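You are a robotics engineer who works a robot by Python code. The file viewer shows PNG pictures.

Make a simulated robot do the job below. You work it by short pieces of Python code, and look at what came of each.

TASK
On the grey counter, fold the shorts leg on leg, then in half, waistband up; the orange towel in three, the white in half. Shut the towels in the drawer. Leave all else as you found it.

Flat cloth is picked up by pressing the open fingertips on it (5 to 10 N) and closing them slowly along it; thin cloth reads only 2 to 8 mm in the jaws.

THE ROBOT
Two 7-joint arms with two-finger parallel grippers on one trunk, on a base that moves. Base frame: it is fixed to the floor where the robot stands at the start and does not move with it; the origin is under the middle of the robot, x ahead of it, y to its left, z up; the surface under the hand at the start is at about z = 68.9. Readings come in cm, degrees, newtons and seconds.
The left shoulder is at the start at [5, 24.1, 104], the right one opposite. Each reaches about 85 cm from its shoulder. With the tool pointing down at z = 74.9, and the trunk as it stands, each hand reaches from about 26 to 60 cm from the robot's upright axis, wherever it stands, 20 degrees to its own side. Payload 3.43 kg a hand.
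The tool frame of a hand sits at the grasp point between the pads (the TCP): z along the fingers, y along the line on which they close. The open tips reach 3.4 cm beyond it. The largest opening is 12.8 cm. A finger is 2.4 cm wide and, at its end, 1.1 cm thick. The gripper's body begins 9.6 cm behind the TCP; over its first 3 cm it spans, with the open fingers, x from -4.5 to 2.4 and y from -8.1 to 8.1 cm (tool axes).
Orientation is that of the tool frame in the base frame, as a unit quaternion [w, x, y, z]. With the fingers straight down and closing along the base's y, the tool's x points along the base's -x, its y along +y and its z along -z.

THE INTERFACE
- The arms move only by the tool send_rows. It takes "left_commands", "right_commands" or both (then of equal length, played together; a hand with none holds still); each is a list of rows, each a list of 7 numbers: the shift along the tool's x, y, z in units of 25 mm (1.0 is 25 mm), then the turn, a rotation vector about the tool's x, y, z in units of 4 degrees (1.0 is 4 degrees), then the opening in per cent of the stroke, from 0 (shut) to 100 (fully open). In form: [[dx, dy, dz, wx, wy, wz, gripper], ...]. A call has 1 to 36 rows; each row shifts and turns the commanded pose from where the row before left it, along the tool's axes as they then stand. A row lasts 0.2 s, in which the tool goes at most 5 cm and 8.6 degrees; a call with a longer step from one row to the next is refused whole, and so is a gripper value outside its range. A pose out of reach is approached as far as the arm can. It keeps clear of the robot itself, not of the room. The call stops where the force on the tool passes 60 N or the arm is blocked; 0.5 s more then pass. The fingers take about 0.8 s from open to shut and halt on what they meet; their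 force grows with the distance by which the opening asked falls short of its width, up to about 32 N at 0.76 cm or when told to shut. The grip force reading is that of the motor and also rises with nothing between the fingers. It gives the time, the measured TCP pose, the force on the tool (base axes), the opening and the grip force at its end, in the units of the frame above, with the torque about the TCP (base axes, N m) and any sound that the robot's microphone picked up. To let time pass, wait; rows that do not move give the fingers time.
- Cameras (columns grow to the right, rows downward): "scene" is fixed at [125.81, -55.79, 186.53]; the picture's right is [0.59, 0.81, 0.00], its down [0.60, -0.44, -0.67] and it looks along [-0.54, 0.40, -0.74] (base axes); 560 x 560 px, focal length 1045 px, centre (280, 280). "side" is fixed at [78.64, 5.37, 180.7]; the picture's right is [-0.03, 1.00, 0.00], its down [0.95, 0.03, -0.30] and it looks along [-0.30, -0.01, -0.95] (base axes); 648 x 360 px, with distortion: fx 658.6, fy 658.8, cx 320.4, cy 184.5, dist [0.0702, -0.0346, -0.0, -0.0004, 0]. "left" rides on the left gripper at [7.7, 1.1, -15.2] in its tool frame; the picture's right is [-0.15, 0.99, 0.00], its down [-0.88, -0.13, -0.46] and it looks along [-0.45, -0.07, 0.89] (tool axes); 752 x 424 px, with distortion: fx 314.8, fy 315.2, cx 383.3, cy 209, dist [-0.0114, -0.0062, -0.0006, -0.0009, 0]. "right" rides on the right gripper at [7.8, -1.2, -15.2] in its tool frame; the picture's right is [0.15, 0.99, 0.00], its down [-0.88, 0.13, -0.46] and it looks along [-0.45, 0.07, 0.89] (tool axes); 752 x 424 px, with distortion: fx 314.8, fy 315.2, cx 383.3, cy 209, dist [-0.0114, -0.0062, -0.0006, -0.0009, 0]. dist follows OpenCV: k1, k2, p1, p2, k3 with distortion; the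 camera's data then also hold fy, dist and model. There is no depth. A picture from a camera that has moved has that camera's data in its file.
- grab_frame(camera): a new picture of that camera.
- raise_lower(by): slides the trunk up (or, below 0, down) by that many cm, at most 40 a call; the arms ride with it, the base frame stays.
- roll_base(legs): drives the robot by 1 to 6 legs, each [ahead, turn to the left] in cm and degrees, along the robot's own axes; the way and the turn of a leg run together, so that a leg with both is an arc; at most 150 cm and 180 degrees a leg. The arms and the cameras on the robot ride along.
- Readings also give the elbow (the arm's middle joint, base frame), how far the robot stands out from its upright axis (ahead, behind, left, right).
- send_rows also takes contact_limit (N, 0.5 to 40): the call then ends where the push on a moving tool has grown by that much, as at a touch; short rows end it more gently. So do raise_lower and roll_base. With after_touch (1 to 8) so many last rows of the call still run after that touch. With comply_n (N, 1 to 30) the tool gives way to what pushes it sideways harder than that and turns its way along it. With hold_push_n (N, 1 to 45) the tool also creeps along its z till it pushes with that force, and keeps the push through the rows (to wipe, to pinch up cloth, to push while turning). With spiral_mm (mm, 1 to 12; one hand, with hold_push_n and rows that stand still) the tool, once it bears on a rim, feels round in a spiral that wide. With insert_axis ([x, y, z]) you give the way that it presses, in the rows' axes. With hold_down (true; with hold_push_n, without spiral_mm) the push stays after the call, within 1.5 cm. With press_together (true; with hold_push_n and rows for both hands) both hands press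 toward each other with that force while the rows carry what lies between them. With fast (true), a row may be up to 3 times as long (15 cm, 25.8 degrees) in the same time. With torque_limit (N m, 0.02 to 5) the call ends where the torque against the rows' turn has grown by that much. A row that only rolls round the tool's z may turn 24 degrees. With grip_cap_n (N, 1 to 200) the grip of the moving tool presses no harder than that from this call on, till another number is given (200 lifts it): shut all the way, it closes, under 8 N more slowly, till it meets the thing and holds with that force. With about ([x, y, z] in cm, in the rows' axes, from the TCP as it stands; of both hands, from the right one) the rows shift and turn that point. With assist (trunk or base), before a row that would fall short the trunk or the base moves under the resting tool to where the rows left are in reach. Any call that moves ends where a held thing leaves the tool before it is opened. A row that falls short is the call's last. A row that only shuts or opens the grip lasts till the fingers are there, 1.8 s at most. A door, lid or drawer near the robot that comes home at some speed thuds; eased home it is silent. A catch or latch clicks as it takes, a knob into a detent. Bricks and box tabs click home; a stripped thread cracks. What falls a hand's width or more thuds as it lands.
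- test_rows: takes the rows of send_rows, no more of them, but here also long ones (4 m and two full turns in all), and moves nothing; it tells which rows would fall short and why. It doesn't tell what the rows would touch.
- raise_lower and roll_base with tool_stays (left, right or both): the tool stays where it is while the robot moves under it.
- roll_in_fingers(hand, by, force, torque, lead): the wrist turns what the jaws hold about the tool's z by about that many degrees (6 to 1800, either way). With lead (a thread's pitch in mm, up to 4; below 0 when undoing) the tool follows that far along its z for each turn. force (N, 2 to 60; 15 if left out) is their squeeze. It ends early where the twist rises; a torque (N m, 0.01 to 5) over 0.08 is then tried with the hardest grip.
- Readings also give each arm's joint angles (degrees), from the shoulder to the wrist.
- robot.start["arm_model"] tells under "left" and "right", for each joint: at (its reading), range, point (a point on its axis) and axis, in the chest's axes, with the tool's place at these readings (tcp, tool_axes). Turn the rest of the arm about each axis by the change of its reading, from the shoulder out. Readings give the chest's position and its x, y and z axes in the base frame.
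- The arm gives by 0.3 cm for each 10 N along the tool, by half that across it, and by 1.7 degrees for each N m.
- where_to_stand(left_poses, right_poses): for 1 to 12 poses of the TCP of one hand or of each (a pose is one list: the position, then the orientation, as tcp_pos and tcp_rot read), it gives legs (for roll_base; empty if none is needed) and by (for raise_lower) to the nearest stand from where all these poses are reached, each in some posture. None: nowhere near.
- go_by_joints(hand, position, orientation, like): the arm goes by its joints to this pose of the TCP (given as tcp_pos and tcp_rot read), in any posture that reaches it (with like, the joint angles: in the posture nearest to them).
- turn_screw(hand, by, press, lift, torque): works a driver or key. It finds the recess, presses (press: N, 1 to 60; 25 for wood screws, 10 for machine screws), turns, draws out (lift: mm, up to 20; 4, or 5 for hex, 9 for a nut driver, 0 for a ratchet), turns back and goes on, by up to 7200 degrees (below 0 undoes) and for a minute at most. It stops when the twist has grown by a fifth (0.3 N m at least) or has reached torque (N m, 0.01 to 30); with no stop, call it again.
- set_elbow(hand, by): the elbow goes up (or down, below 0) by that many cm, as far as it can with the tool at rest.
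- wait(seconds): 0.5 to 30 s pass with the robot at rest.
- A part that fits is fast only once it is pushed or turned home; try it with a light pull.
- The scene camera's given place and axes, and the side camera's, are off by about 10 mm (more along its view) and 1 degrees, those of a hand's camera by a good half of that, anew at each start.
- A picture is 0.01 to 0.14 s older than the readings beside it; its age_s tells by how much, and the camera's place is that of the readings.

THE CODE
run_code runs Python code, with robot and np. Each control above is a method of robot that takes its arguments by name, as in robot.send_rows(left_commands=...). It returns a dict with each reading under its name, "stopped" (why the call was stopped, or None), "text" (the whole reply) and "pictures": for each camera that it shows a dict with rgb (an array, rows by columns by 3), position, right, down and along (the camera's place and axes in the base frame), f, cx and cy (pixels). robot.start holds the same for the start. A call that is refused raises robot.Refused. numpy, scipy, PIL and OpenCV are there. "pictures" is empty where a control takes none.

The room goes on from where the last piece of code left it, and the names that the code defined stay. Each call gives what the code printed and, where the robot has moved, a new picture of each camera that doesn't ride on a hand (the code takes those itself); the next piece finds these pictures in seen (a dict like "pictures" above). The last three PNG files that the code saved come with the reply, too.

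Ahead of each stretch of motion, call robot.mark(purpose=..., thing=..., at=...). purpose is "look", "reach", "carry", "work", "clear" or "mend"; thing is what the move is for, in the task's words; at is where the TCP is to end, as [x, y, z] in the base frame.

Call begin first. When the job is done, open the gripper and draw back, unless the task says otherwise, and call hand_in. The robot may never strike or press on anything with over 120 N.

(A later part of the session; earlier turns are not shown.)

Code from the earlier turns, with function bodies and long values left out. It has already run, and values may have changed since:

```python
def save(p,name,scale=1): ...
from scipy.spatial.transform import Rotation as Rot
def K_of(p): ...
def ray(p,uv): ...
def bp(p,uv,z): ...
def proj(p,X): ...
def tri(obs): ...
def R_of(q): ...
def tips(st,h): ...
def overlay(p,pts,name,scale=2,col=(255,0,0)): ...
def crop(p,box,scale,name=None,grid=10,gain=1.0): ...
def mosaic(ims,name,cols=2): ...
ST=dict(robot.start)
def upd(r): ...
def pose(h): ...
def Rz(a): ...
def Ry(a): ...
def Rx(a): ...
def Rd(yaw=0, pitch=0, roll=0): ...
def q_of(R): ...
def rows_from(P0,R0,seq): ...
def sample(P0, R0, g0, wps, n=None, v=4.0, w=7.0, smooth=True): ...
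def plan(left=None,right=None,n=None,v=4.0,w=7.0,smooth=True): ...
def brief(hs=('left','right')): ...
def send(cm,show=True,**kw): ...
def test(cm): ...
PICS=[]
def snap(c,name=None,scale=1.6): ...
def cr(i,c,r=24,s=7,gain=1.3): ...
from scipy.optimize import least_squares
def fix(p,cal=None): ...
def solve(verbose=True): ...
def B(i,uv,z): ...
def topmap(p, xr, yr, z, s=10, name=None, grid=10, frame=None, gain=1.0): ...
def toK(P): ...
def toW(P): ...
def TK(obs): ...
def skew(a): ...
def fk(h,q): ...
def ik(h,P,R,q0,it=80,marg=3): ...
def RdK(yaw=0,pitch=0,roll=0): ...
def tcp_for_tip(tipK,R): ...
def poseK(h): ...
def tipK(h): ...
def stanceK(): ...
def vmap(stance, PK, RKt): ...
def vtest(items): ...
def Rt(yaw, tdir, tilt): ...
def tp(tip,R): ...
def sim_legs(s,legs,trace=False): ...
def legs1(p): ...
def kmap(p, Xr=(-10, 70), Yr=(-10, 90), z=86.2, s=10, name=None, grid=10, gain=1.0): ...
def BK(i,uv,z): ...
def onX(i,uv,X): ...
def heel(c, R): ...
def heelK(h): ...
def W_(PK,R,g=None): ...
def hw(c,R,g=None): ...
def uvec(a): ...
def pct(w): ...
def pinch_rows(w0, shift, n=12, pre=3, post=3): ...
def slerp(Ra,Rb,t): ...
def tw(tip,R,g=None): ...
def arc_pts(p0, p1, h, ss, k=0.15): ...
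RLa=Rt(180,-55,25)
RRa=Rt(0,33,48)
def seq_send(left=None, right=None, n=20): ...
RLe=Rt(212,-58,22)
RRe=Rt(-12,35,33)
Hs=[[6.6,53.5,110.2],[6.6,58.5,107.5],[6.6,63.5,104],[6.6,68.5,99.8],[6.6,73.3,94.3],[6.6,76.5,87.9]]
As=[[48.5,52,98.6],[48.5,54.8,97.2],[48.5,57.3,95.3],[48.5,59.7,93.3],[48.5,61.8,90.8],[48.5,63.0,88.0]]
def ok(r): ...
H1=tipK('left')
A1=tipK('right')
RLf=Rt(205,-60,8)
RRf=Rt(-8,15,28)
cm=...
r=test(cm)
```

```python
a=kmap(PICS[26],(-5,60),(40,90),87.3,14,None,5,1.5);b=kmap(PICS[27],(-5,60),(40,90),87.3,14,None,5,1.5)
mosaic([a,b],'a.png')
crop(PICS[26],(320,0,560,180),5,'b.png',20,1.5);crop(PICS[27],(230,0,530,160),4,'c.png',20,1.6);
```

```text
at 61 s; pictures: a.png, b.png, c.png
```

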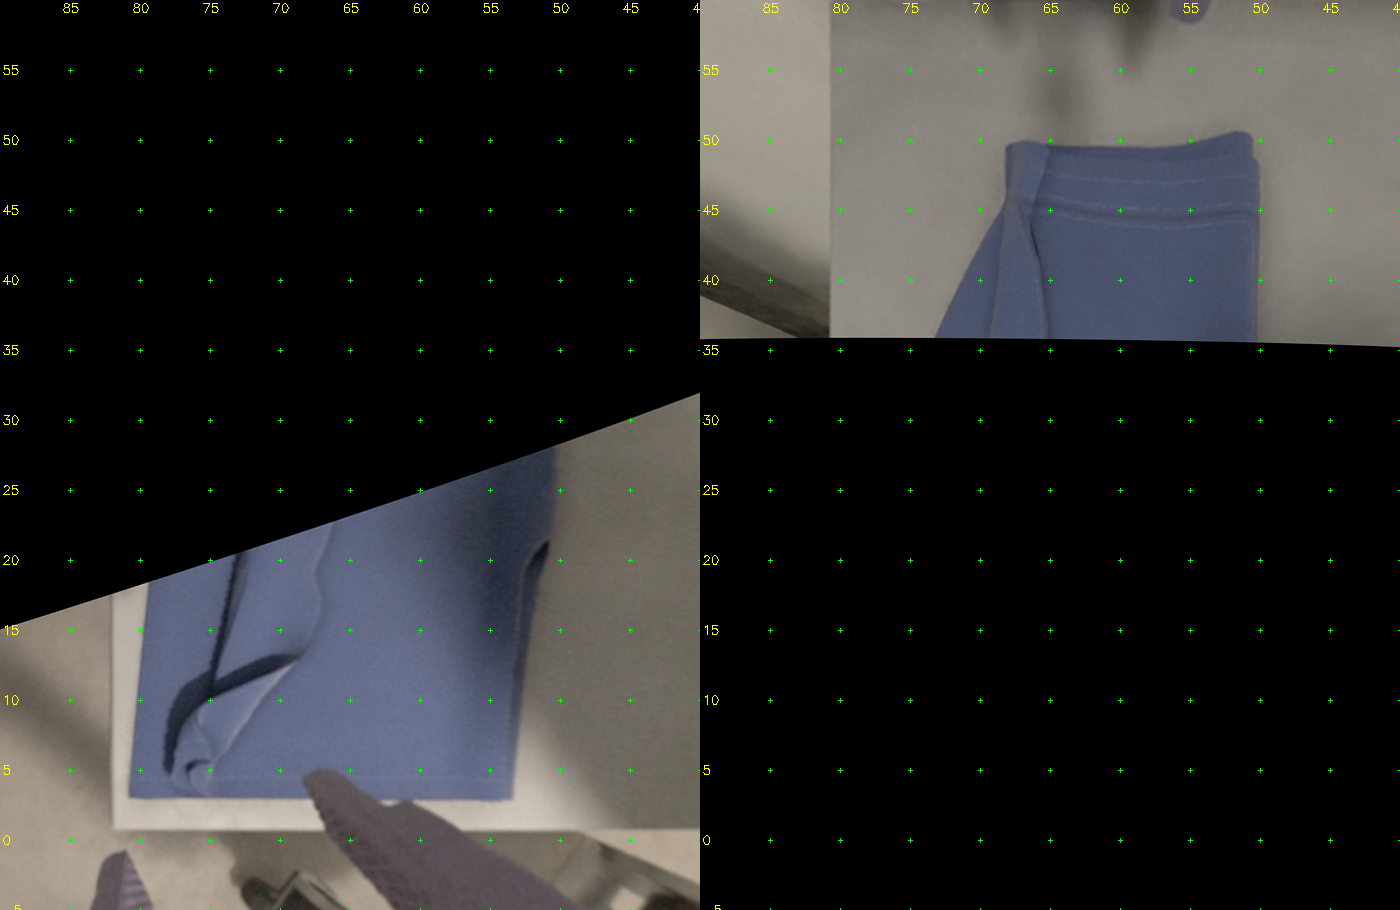

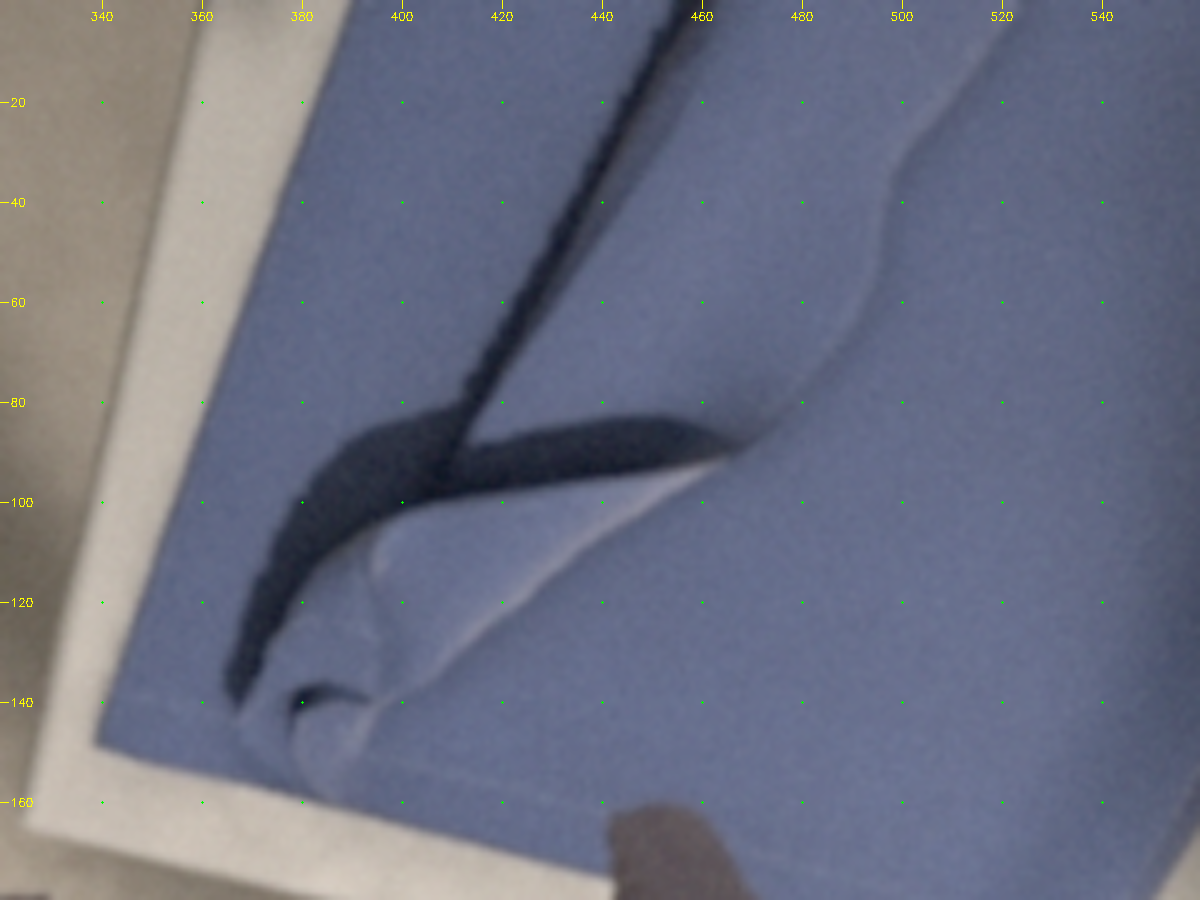

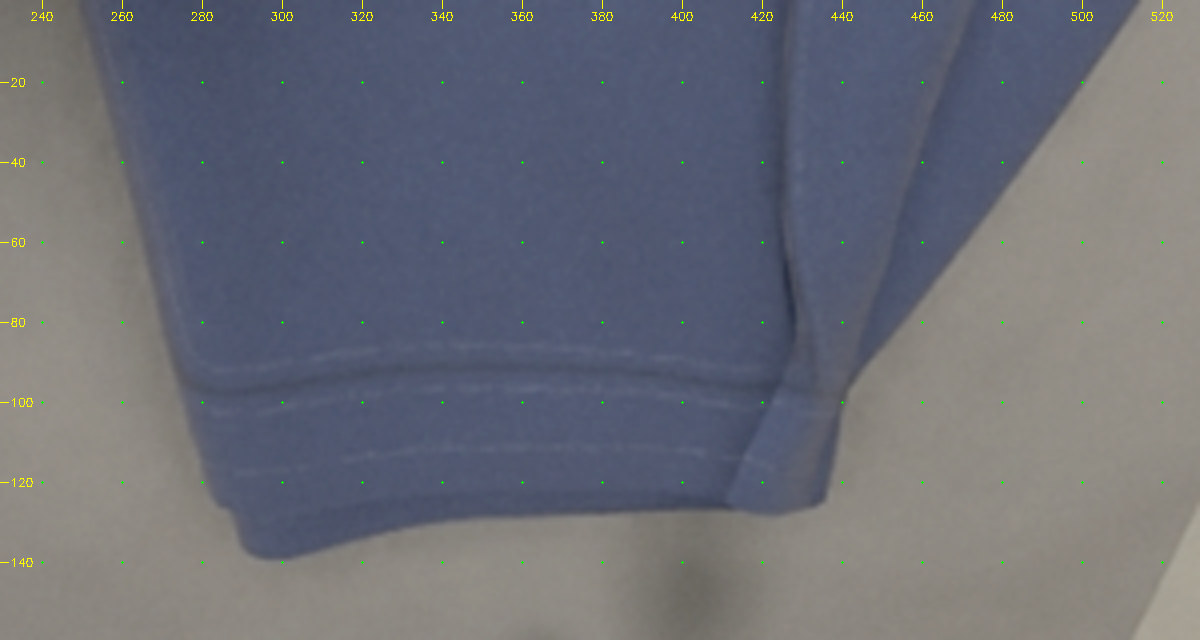

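```python
s3=(-16.5,59.3,0);s4=(-28.5,59.3,0)
RL2=Rt(90,-90,25);RR2=Rt(-90,90,25)
items=[(s3,tp([24,68,104],Rt(120,0,0)),tp([30,38,105],Rt(-60,40,10))),
(s3,tp([23,63,98],Rt(90,0,0)),tp([30,38,105],Rt(-90,90,15))),
(s3,tp([23,63,87],Rt(90,0,0)),None),(s3,tp([23,81,87.5],Rt(90,0,0)),None),
(s3,tp([40,68,95],RL2),tp([40,50,95],RR2)),
(s3,tp([47.6,65,87],RL2),tp([47.6,53.5,87],RR2)),
(s3,tp([38,65,100],RL2),tp([38,53.5,100],RR2)),
(s3,tp([26,65,105],RL2),tp([26,53.5,105],RR2)),
(s4,tp([26,65,105],RL2),tp([26,53.5,105],RR2)),
(s4,tp([7,65,89],Ry(-20)@RL2),tp([7,53.5,89],Ry(-20)@RR2)),
(s4,tp([-2,65,89],RL2),tp([-2,53.5,89],RR2))]
vtest(items)
s0=stanceK()
def legs2(p): return [[-5,90-s0[2]],[p[0],0],[p[1],-90]]
sol=least_squares(lambda p:(sim_legs(s0,legs2(p))-s3)[:2],[20,15]);L=legs2(sol.x);print(L,sim_legs(s0,L))
```

```text
every row is in reach
[[-5, np.float64(36.43000000000001)], [np.float64(21.931124818949623), 0], [np.float64(17.091472829897157), -90]] [-16.5  59.3   0. ]
at 61 s; pictures: scene, side
```

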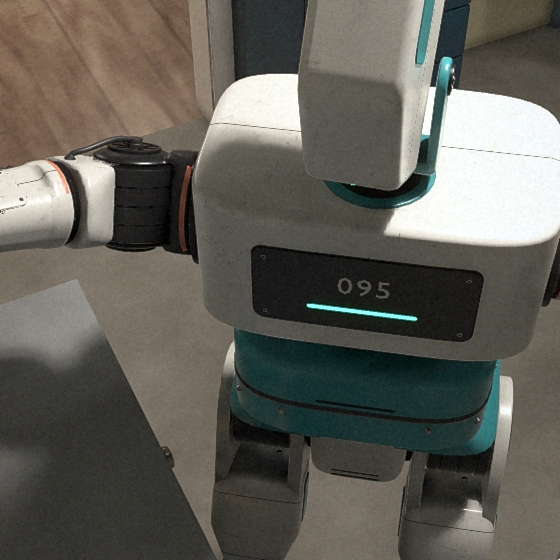

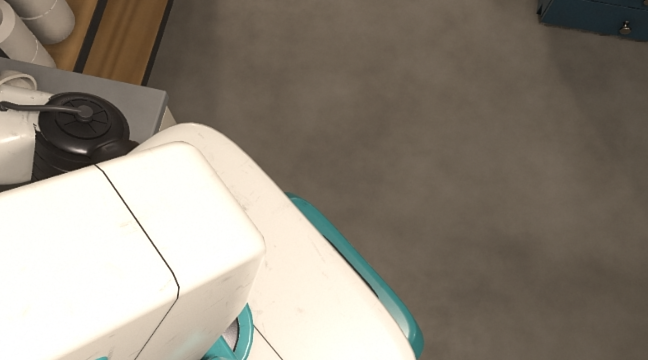

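```python
Pl,Rl=vmap(s3,*tp([24,66,107],Rt(90,0,0)));Pr,Rr=vmap(s3,*tp([29,37,107],Rt(-80,70,12)))
cm=plan(left=[(Pl,Rl,100)],right=[(Pr,Rr,pct(5.5))],w=7.5)
if ok(test(cm)):
    robot.mark(purpose='reach',thing='shorts',at=list(map(float,toW([24,66,110]))))
    send(cm)
    r=upd(robot.roll_base(legs=[[float(a),float(b)] for a,b in L]));brief();print(stanceK(),ST['stands out'],tipK('left'),tipK('right'))
    snap('left','a.png');snap('right','b.png')
    kmap(PICS[-2],(-5,60),(40,90),87.2,14,'c.png',5,1.5)
```

```text
11 rows: every row is in reach
left P [101.99 -25.88 110.34] z [-0.   -0.01 -1.  ] y [-0.68  0.73 -0.  ] F [0.1, -0.7, 0.6] w 12.77 gf 0.0 elb [116.7, -0.4, 126.9] J [111.9, 24.3, -83.7, 97.4, -67.9, 101.7, -13.5]
right P [ 83.46 -49.58 110.29] z [ 0.19  0.08 -0.98] y [ 0.79 -0.6   0.1 ] F [1.6, -1.6, 1.6] w 5.57 gf 0.0 elb [49.6, -49.5, 127.3] J [125.0, 52.3, -104.2, 99.6, -62.2, 89.3, -53.2]
t 63.7 base [69.37, -0.91, -47.0] chest [69.3, -0.98, 115.91] stopped None
left P [109.51 -50.2  110.28] z [-0.  0. -1.] y [-0.16  0.99  0.  ] F [-0.5, -0.3, 0.6] w 12.77 gf 0.0 elb [135.8, -37.2, 127.0] J [111.6, 24.1, -83.8, 97.2, -68.0, 101.7, -13.5]
right P [ 80.91 -59.65 110.32] z [ 0.2  -0.04 -0.98] y [ 0.32 -0.94  0.1 ] F [-0.9, -1.9, 1.0] w 5.57 gf 0.0 elb [52.8, -40.7, 127.6] J [125.8, 52.3, -105.4, 99.6, -61.9, 88.8, -53.1]
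t 74.5 base [95.9, -11.33, -80.7] chest [96.11, -11.3, 116.06] stopped stopped in leg 3: the robot was blocked (the scanner: something stands in the base's way); the commanded pose is now the measured one
[-20.47  59.15  19.87] [51.0, 28.0, 41.0, 54.0] [ 15.24  79.64 106.88] [ 29.79  53.97 106.99]
pic 28 left
pic 29 right
at 74 s; pictures: scene, side, a.png, b.png, c.png
```

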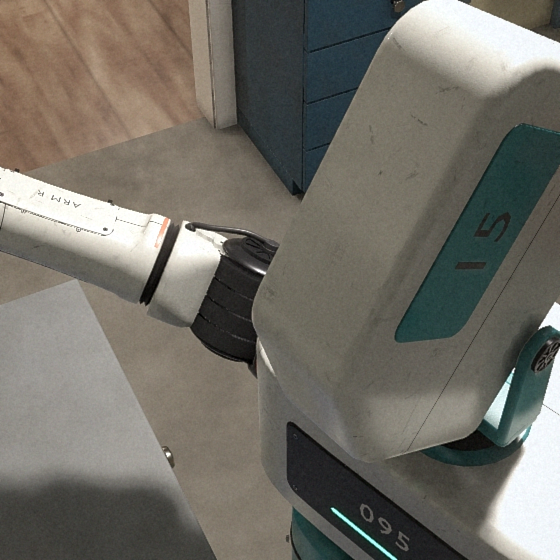

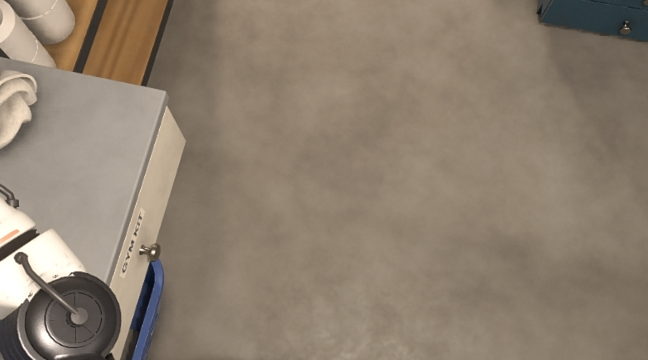

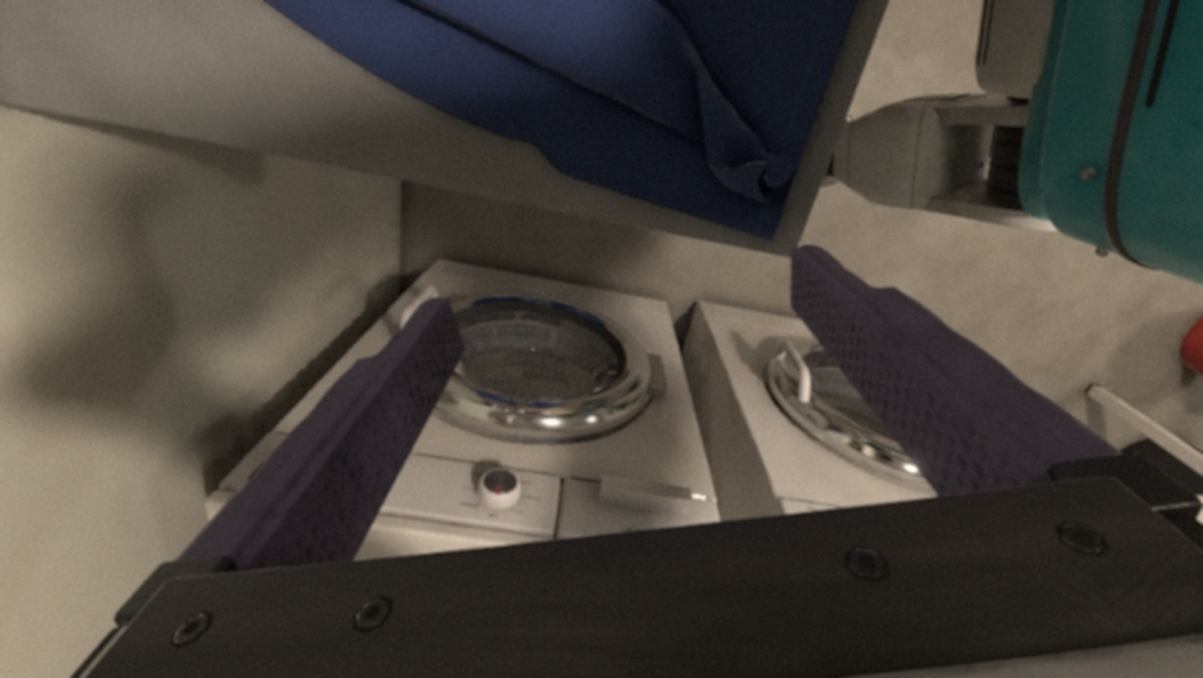

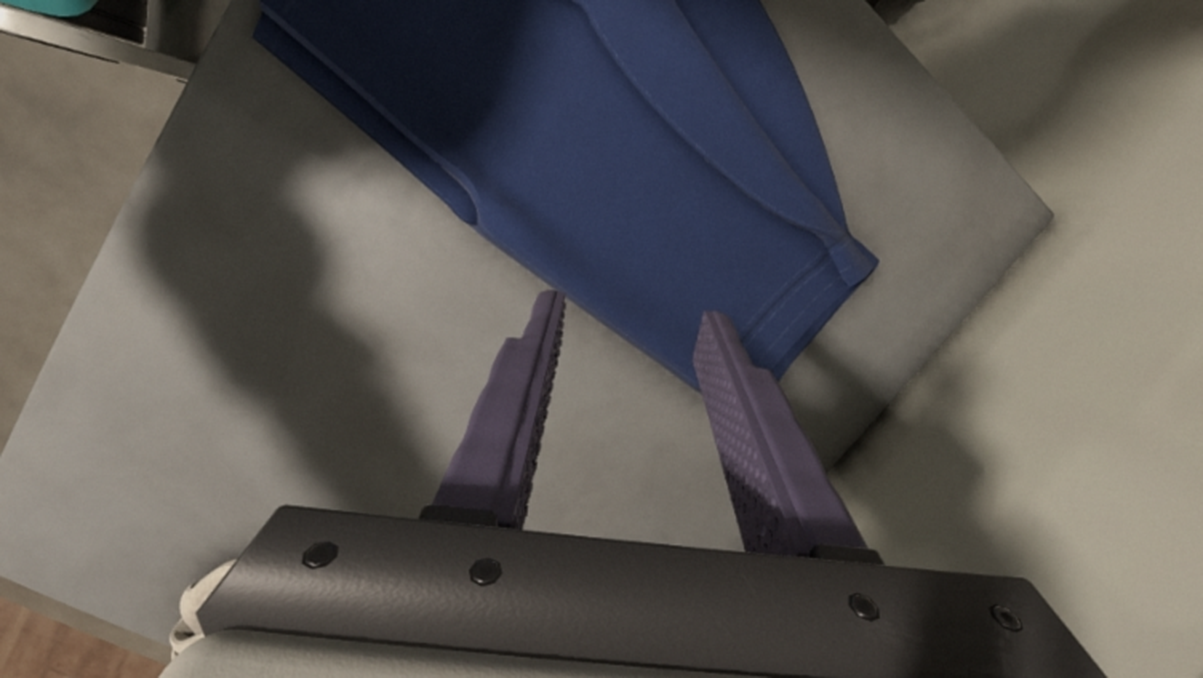

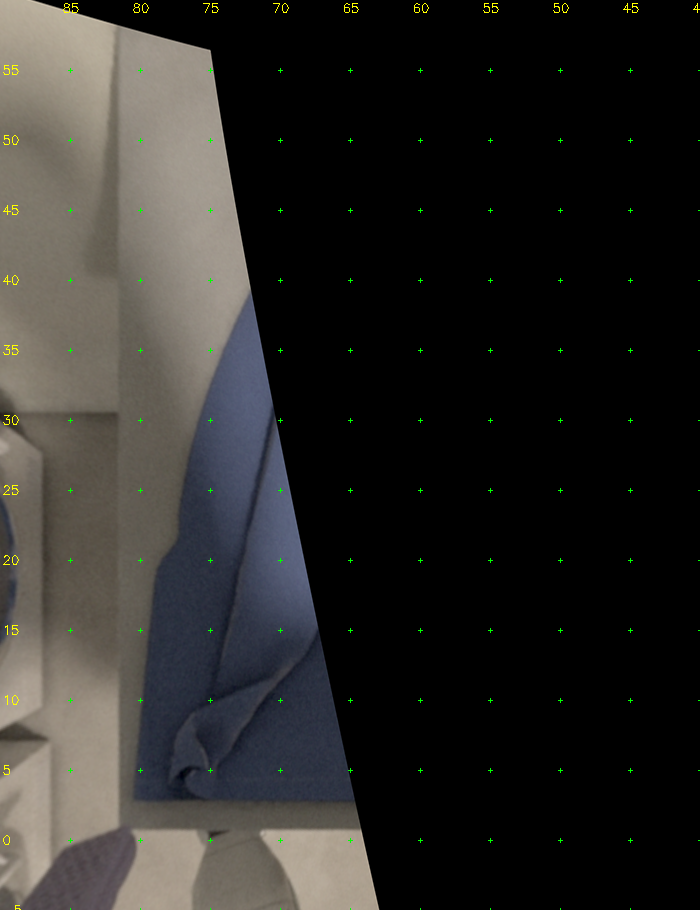

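```python
s=stanceK()
r=upd(robot.roll_base(legs=[[0,-float(s[2])],[2,0]]));brief();print(stanceK(),tipK('left'),tipK('right'))
snap('left','a.png');snap('right','b.png')
mosaic([kmap(PICS[-2],(-5,60),(40,90),87.2,14,None,5,1.5),kmap(PICS[29],(-5,60),(40,90),87.2,14,None,5,1.5)],'c.png')
```

```text
left P [ 95.25 -52.38 110.28] z [-0.  0. -1.] y [0.19 0.98 0.  ] F [2.6, 1.7, -0.1] w 12.77 gf 0.0 elb [124.4, -49.3, 127.0] J [111.6, 24.1, -83.8, 97.3, -67.9, 101.7, -13.4]
right P [ 65.14 -51.45 110.33] z [ 0.18 -0.11 -0.98] y [-0.03 -0.99  0.1 ] F [-0.8, -1.0, 0.6] w 5.57 gf 0.0 elb [45.4, -23.91, 127.6] J [125.7, 52.2, -105.3, 99.6, -62.0, 88.8, -53.1]
t 77.5 base [96.61, -11.24, -100.9] chest [96.11, -11.3, 116.06] stopped stopped in leg 2: the robot was blocked (the scanner: something stands in the base's way); the commanded pose is now the measured one
[-20.69  59.83  -0.33] [ 20.    66.03 106.88] [ 24.86  36.92 107.  ]
pic 30 left
pic 31 right
at 78 s; pictures: scene, side, a.png, b.png, c.png
```

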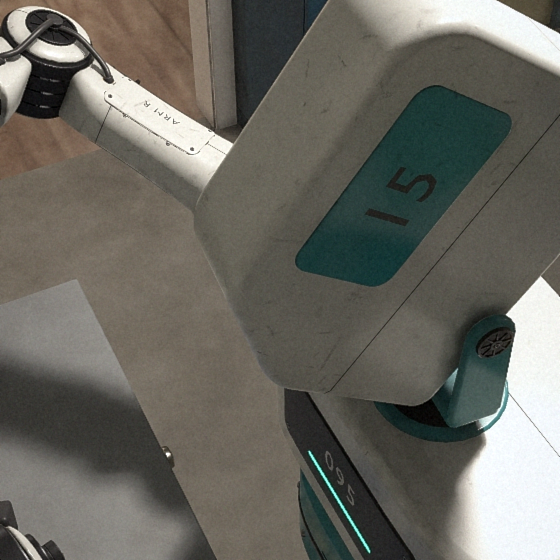

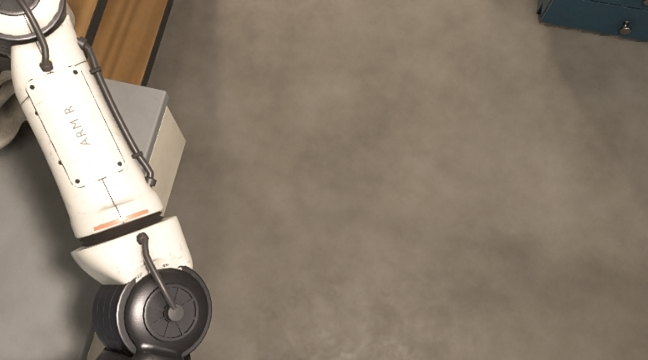

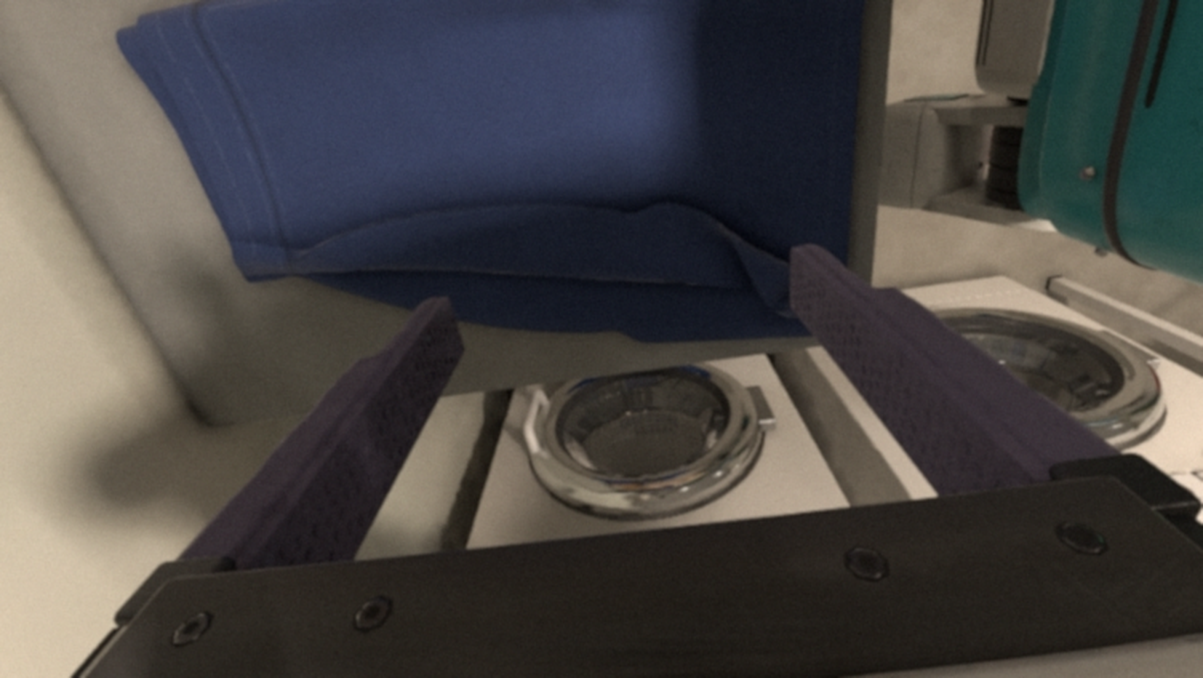

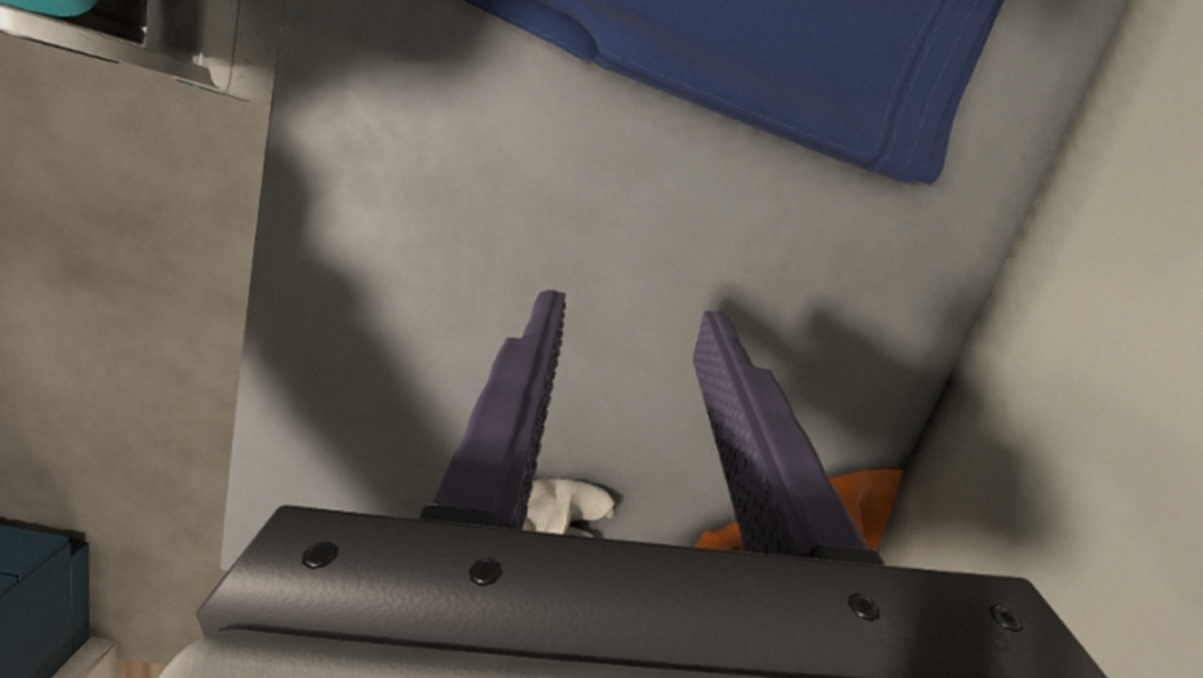

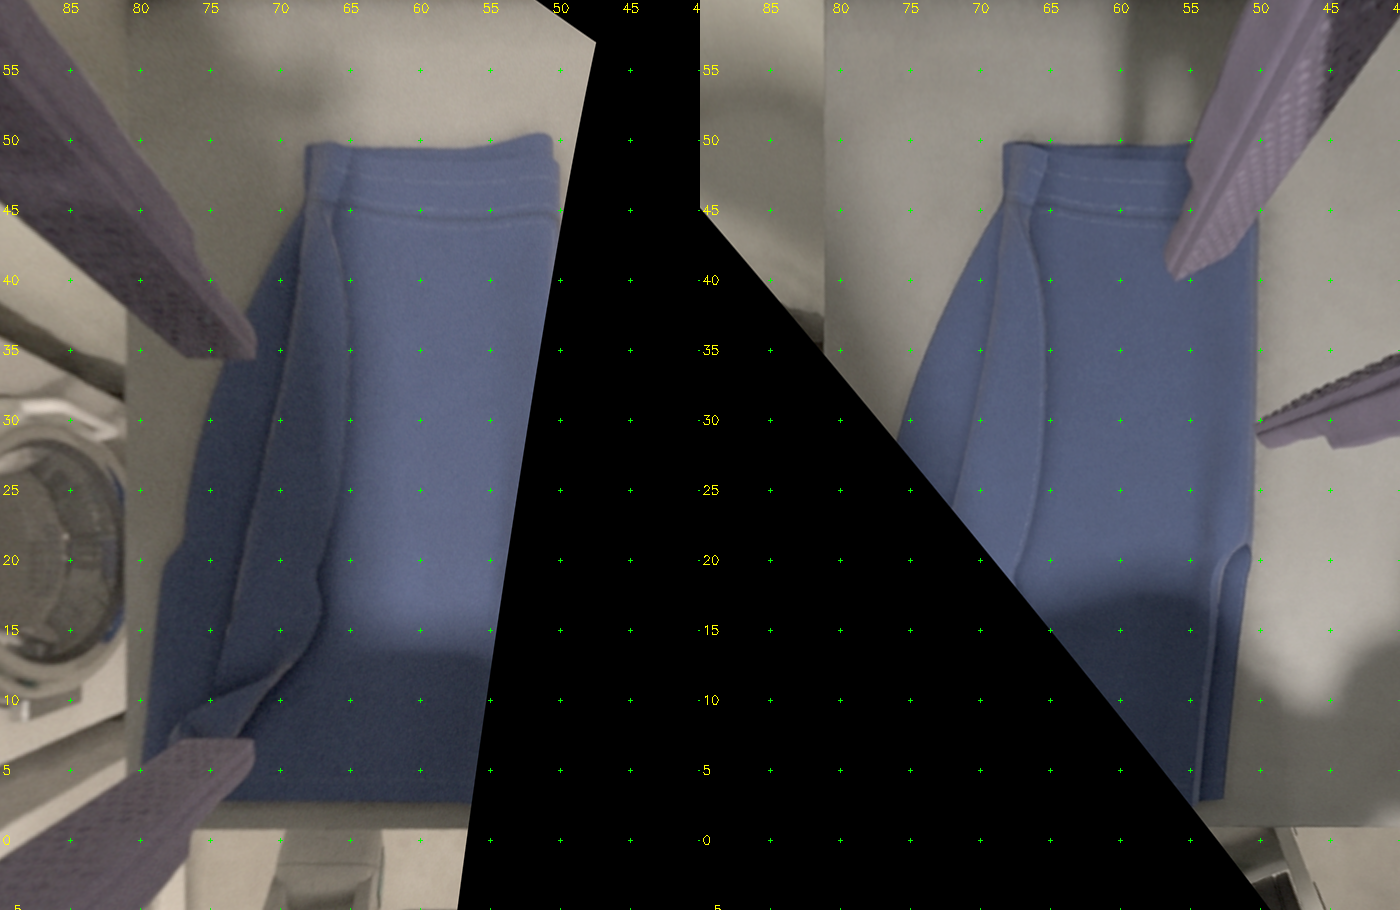

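```python
R=Rt(90,0,0)
cm=plan(left=[tw([21.5,62.5,92],R,100),tw([21.5,62.5,87.05],R,100)],v=3)
robot.mark(purpose='mend',thing='shorts',at=list(map(float,tw([22,81,89],R)[0])))
send(cm);print(tipK('left'))
cm=plan(left=[tw([21.5,68,87.05],R),tw([21.7,75,87.1],R),tw([22,79,87.3],R),tw([22,82,88.5],R),tw([22,80,95],R),tw([24,74,102],R)],v=1.6)
if ok(test(cm)):
    send(cm);print(tipK('left'))
    snap('left','a.png')
    kmap(PICS[-1],(-5,60),(40,90),87.0,14,'c.png',5,1.5)
```

```text
left P [ 91.53 -53.23  90.4 ] z [ 0.    0.01 -1.  ] y [0.18 0.98 0.01] F [-1.2, -0.4, 2.3] w 12.77 gf 0.0 elb [121.3, -51.7, 117.7] J [93.4, 19.1, -97.9, 99.2, -87.7, 82.8, -9.8]
t 79.9 base [96.61, -11.24, -100.9] chest [96.11, -11.3, 116.21] stopped None
[21.5  62.54 87.  ]
27 rows: every row is in reach
left P [102.24 -57.67 105.53] z [ 0.   -0.01 -1.  ] y [ 0.18  0.98 -0.01] F [0.0, -0.5, -2.2] w 12.77 gf 0.1 elb [130.5, -48.3, 124.7] J [109.2, 35.9, -91.0, 99.7, -73.3, 97.4, -24.9]
t 85.6 base [96.61, -11.24, -100.9] chest [96.1, -11.31, 116.07] stopped None
[ 23.95  73.89 102.13]
pic 32 left
at 86 s; pictures: scene, side, a.png, c.png
```

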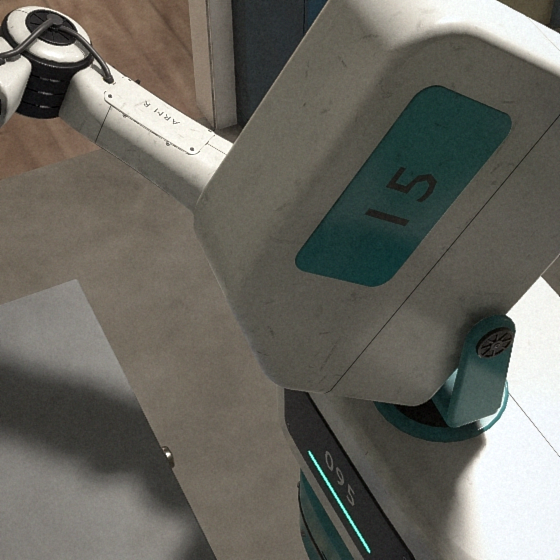

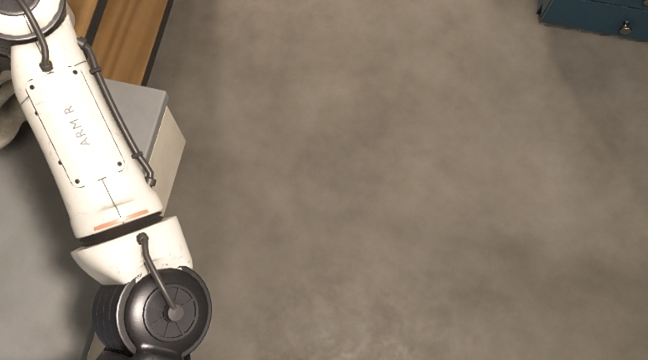

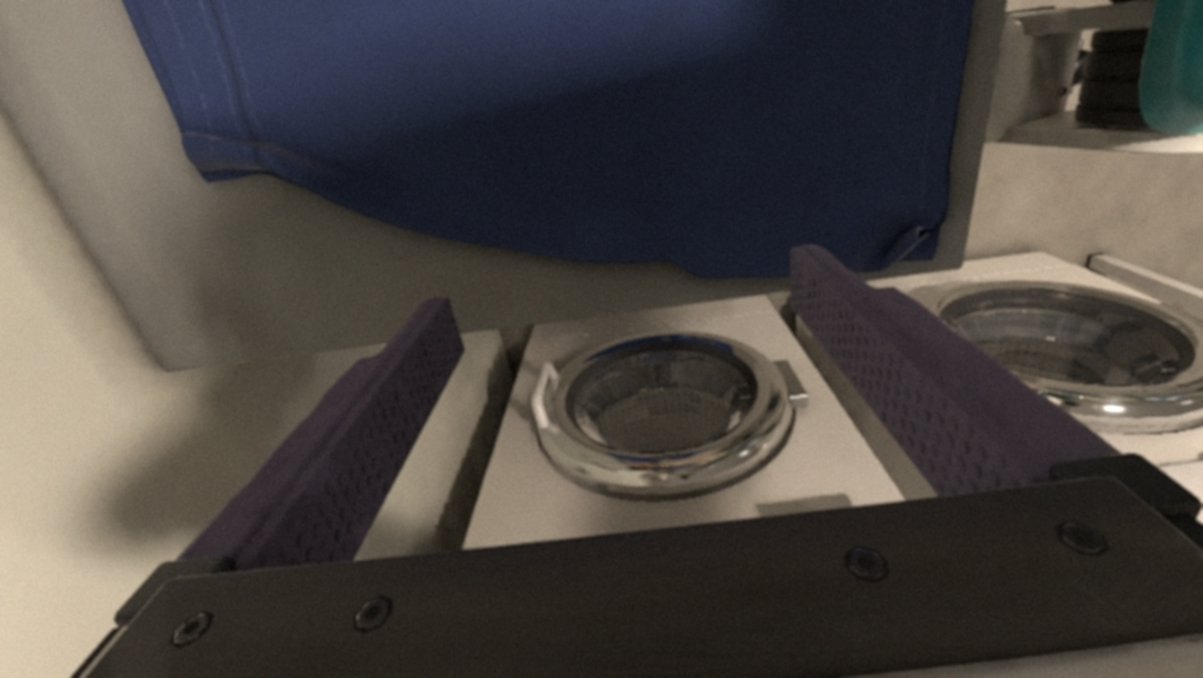

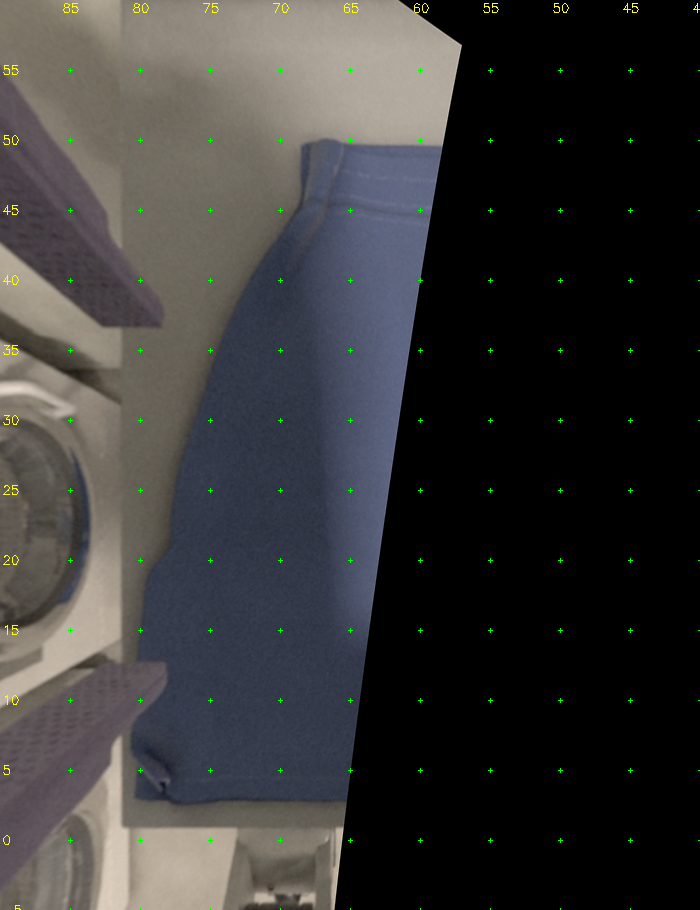

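```python
def lean(R,tdir,t): 
    ax=np.array([np.sin(np.radians(tdir)),-np.cos(np.radians(tdir)),0]);return Rot.from_rotvec(ax*t,degrees=True).as_matrix()@R
def corner_pinch(corner,n,yaw,tdir,tilt,w,out=0.7,roll=5,z=86.35):
    R=lean(Rt(yaw,tdir,tilt),n,roll);c=np.array([corner[0],corner[1],z])+uvec(n)*(w/2-out);return c,R
for d,tilt in ((20,35),(25,35),(30,30),(30,38),(38,32)):
    cL,RL=corner_pinch((49.6,67.6),180+d,90+d,d-90,tilt,7);cR,RR=corner_pinch((49.6,50.8),180-d,-90-d,90-d,tilt,7)
    print(d,tilt);test(seq_send(left=[hw(cL+[-8,3,10],RL,55),hw(cL+[0,0,3.5],RL),hw(cL,RL),hw(cL+uvec(180+d)*3,RL,0)],right=[hw(cR+[-8,-3,10],RR,55),hw(cR+[0,0,3.5],RR),hw(cR,RR),hw(cR+uvec(180-d)*3,RR,0)],n=24))
```

```text
20 35
24 rows: every row is in reach
25 35
24 rows: every row is in reach
30 30
24 rows: every row is in reach
30 38
24 rows: every row is in reach
38 32
24 rows: every row is in reach
at 86 s; pictures: scene, side
```

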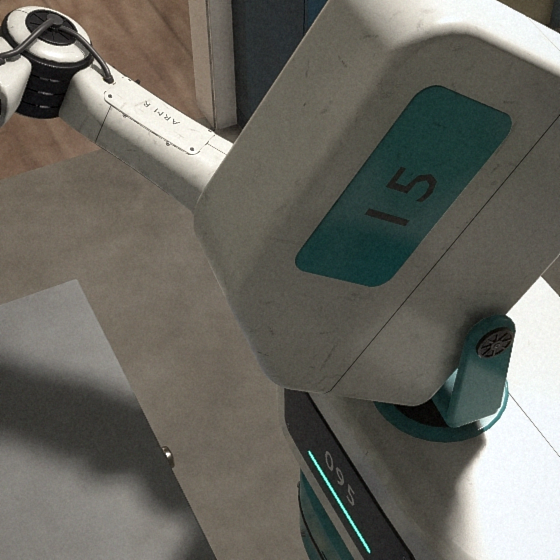

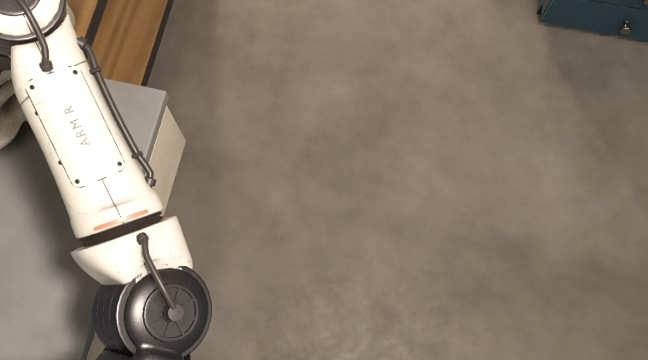

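```python
d=22;nL=180+d;nR=180-d
cL,RL=corner_pinch((49.7,67.3),nL,90+d,d-90,33,7);cR,RR=corner_pinch((49.9,51.3),nR,-90-d,90-d,33,7)
cm=seq_send(left=[hw(cL+[-9,3,10],slerp(poseK('left')[1],RL,.7),pct(8)),hw(cL+[0,0,3.6],RL,pct(7))],right=[hw(cR+[-9,-5,11],slerp(poseK('right')[1],RR,.7),pct(7)),hw(cR+[0,0,3.6],RR,pct(7))],n=14)
if ok(test(cm)):
    robot.mark(purpose='reach',thing='shorts',at=list(map(float,hw(cR,RR)[0])))
    send(cm);print(heelK('left'),heelK('right'))
    snap('left','a.png');snap('right','b.png')
```

```text
14 rows: every row is in reach
left P [ 91.37 -79.09  93.38] z [-0.55 -0.03 -0.84] y [-0.19  0.98  0.09] F [-1.2, 1.7, 1.4] w 7.08 gf 0.2 elb [118.1, -51.7, 113.6] J [84.8, 13.1, -82.0, 33.8, -70.0, 71.7, -51.2]
right P [ 75.89 -76.44  93.39] z [ 0.5  -0.23 -0.83] y [-0.54 -0.84 -0.09] F [-0.9, 0.0, -0.1] w 7.08 gf 0.1 elb [61.5, -41.1, 115.6] J [89.7, 11.6, -99.8, 31.7, -52.0, 67.3, -54.5]
t 89.0 base [96.61, -11.24, -100.9] chest [96.1, -11.29, 116.12] stopped None
[47.01 66.2  89.91] [47.26 52.37 89.93]
pic 33 left
pic 34 right
at 89 s; pictures: scene, side, a.png, b.png
```

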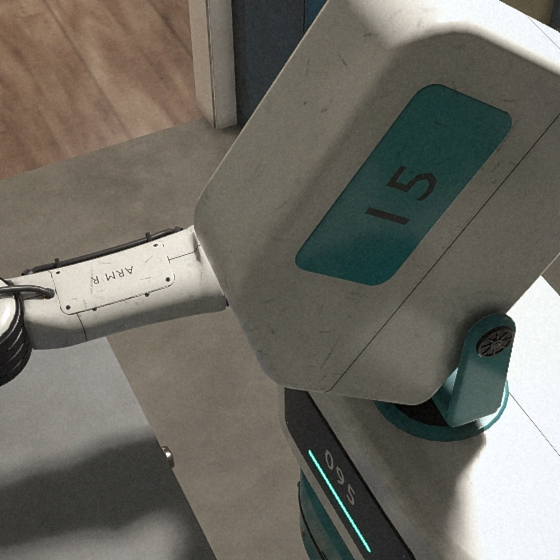

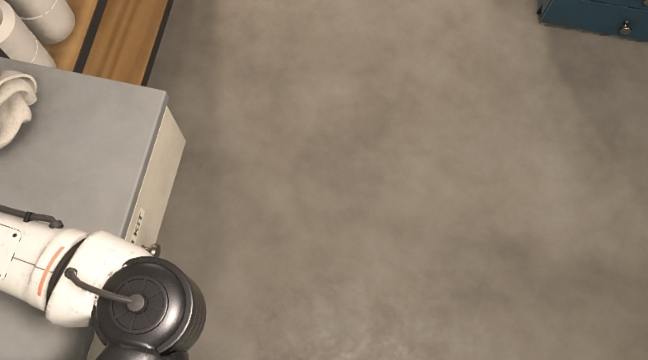

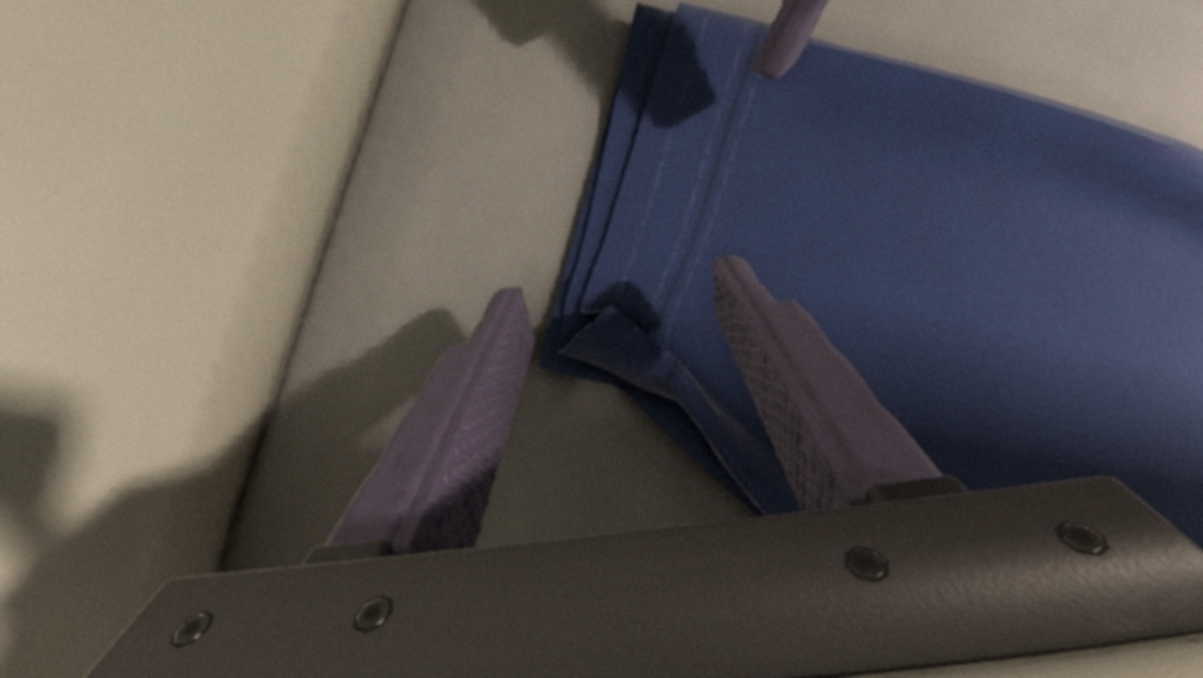

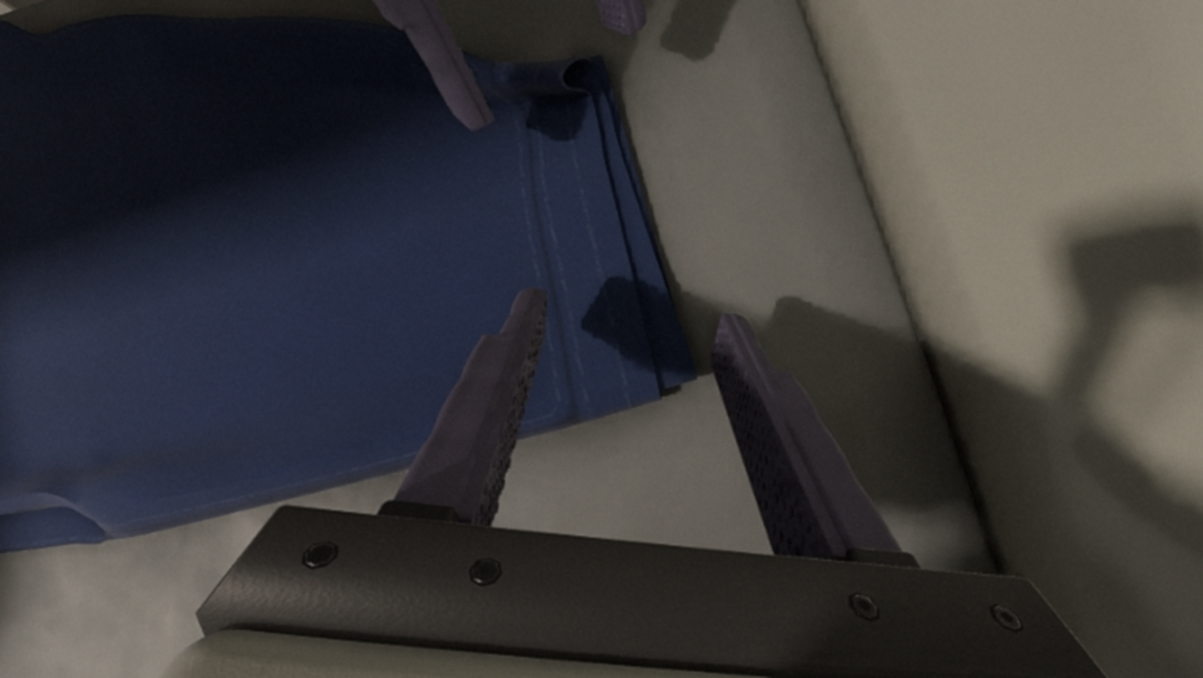

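```python
cR=cR+np.array([0.25,0,0])
RL=lean(RL,nL,2);RR=lean(RR,nR,2)
r=send(plan(left=[hw(cL+[0,0,0.15],RL)],right=[hw(cR+[0,0,0.15],RR)],n=7),contact_limit=7);print(heelK('left'),heelK('right'))
# sideways shift kept level
def pinch_rows2(h,w0,n_dir,shift,n=12,pre=3,post=4):
    R=poseK(h)[1];v=R.T@uvec(n_dir)*shift/2.5/(n-1)
    rows=[[0,0,0,0,0,0,pct(w0)] for _ in range(pre)]
    for k in range(n+post):
        rows.append([*(v if 1<=k<n else np.zeros(3)),0,0,0,pct(w0)*max(0,1-(k+1)/n)])
    return [[float(x) for x in r] for r in rows]
r=send({'left_commands':pinch_rows2('left',7,nL,2.7),'right_commands':pinch_rows2('right',7,nR,2.7)},hold_push_n=7);print(heelK('left'),heelK('right'))
snap('left','a.png');snap('right','b.png');
```

```text
left P [ 91.37 -79.35  90.09] z [-0.56 -0.01 -0.83] y [-0.2   0.97  0.12] F [-1.2, 1.6, 4.8] w 7.08 gf 0.1 elb [115.7, -51.4, 112.5] J [81.4, 8.5, -81.0, 23.6, -68.8, 71.5, -57.5]
right P [ 75.75 -76.71  90.  ] z [ 0.52 -0.21 -0.83] y [-0.53 -0.84 -0.12] F [-1.9, -0.6, 1.2] w 7.06 gf 0.1 elb [66.6, -42.1, 112.9] J [82.1, 1.8, -77.4, 10.8, -70.8, 74.5, -63.6]
t 91.4 base [96.61, -11.24, -100.9] chest [96.11, -11.25, 116.76] stopped None
[47.19 66.18 86.64] [47.45 52.33 86.55]
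left P [ 90.56 -76.83  89.84] z [-0.56 -0.02 -0.83] y [-0.2   0.97  0.12] F [1.0, -3.0, 6.2] w 0.86 gf 12.6 elb [120.1, -51.4, 111.7] J [80.0, 16.7, -82.7, 42.8, -70.8, 66.1, -46.6]
right P [ 77.55 -74.62  89.92] z [ 0.51 -0.21 -0.83] y [-0.54 -0.84 -0.12] F [-2.0, -1.4, 8.1] w 0.7 gf 8.3 elb [60.3, -40.2, 111.5] J [79.5, 14.1, -79.8, 39.1, -73.3, 68.3, -48.3]
t 95.8 base [96.61, -11.24, -100.8] chest [96.13, -11.2, 116.75] stopped None
[44.87 64.9  86.4 ] [45.07 53.7  86.47]
pic 35 left
pic 36 right
at 96 s; pictures: scene, side, a.png, b.png
```

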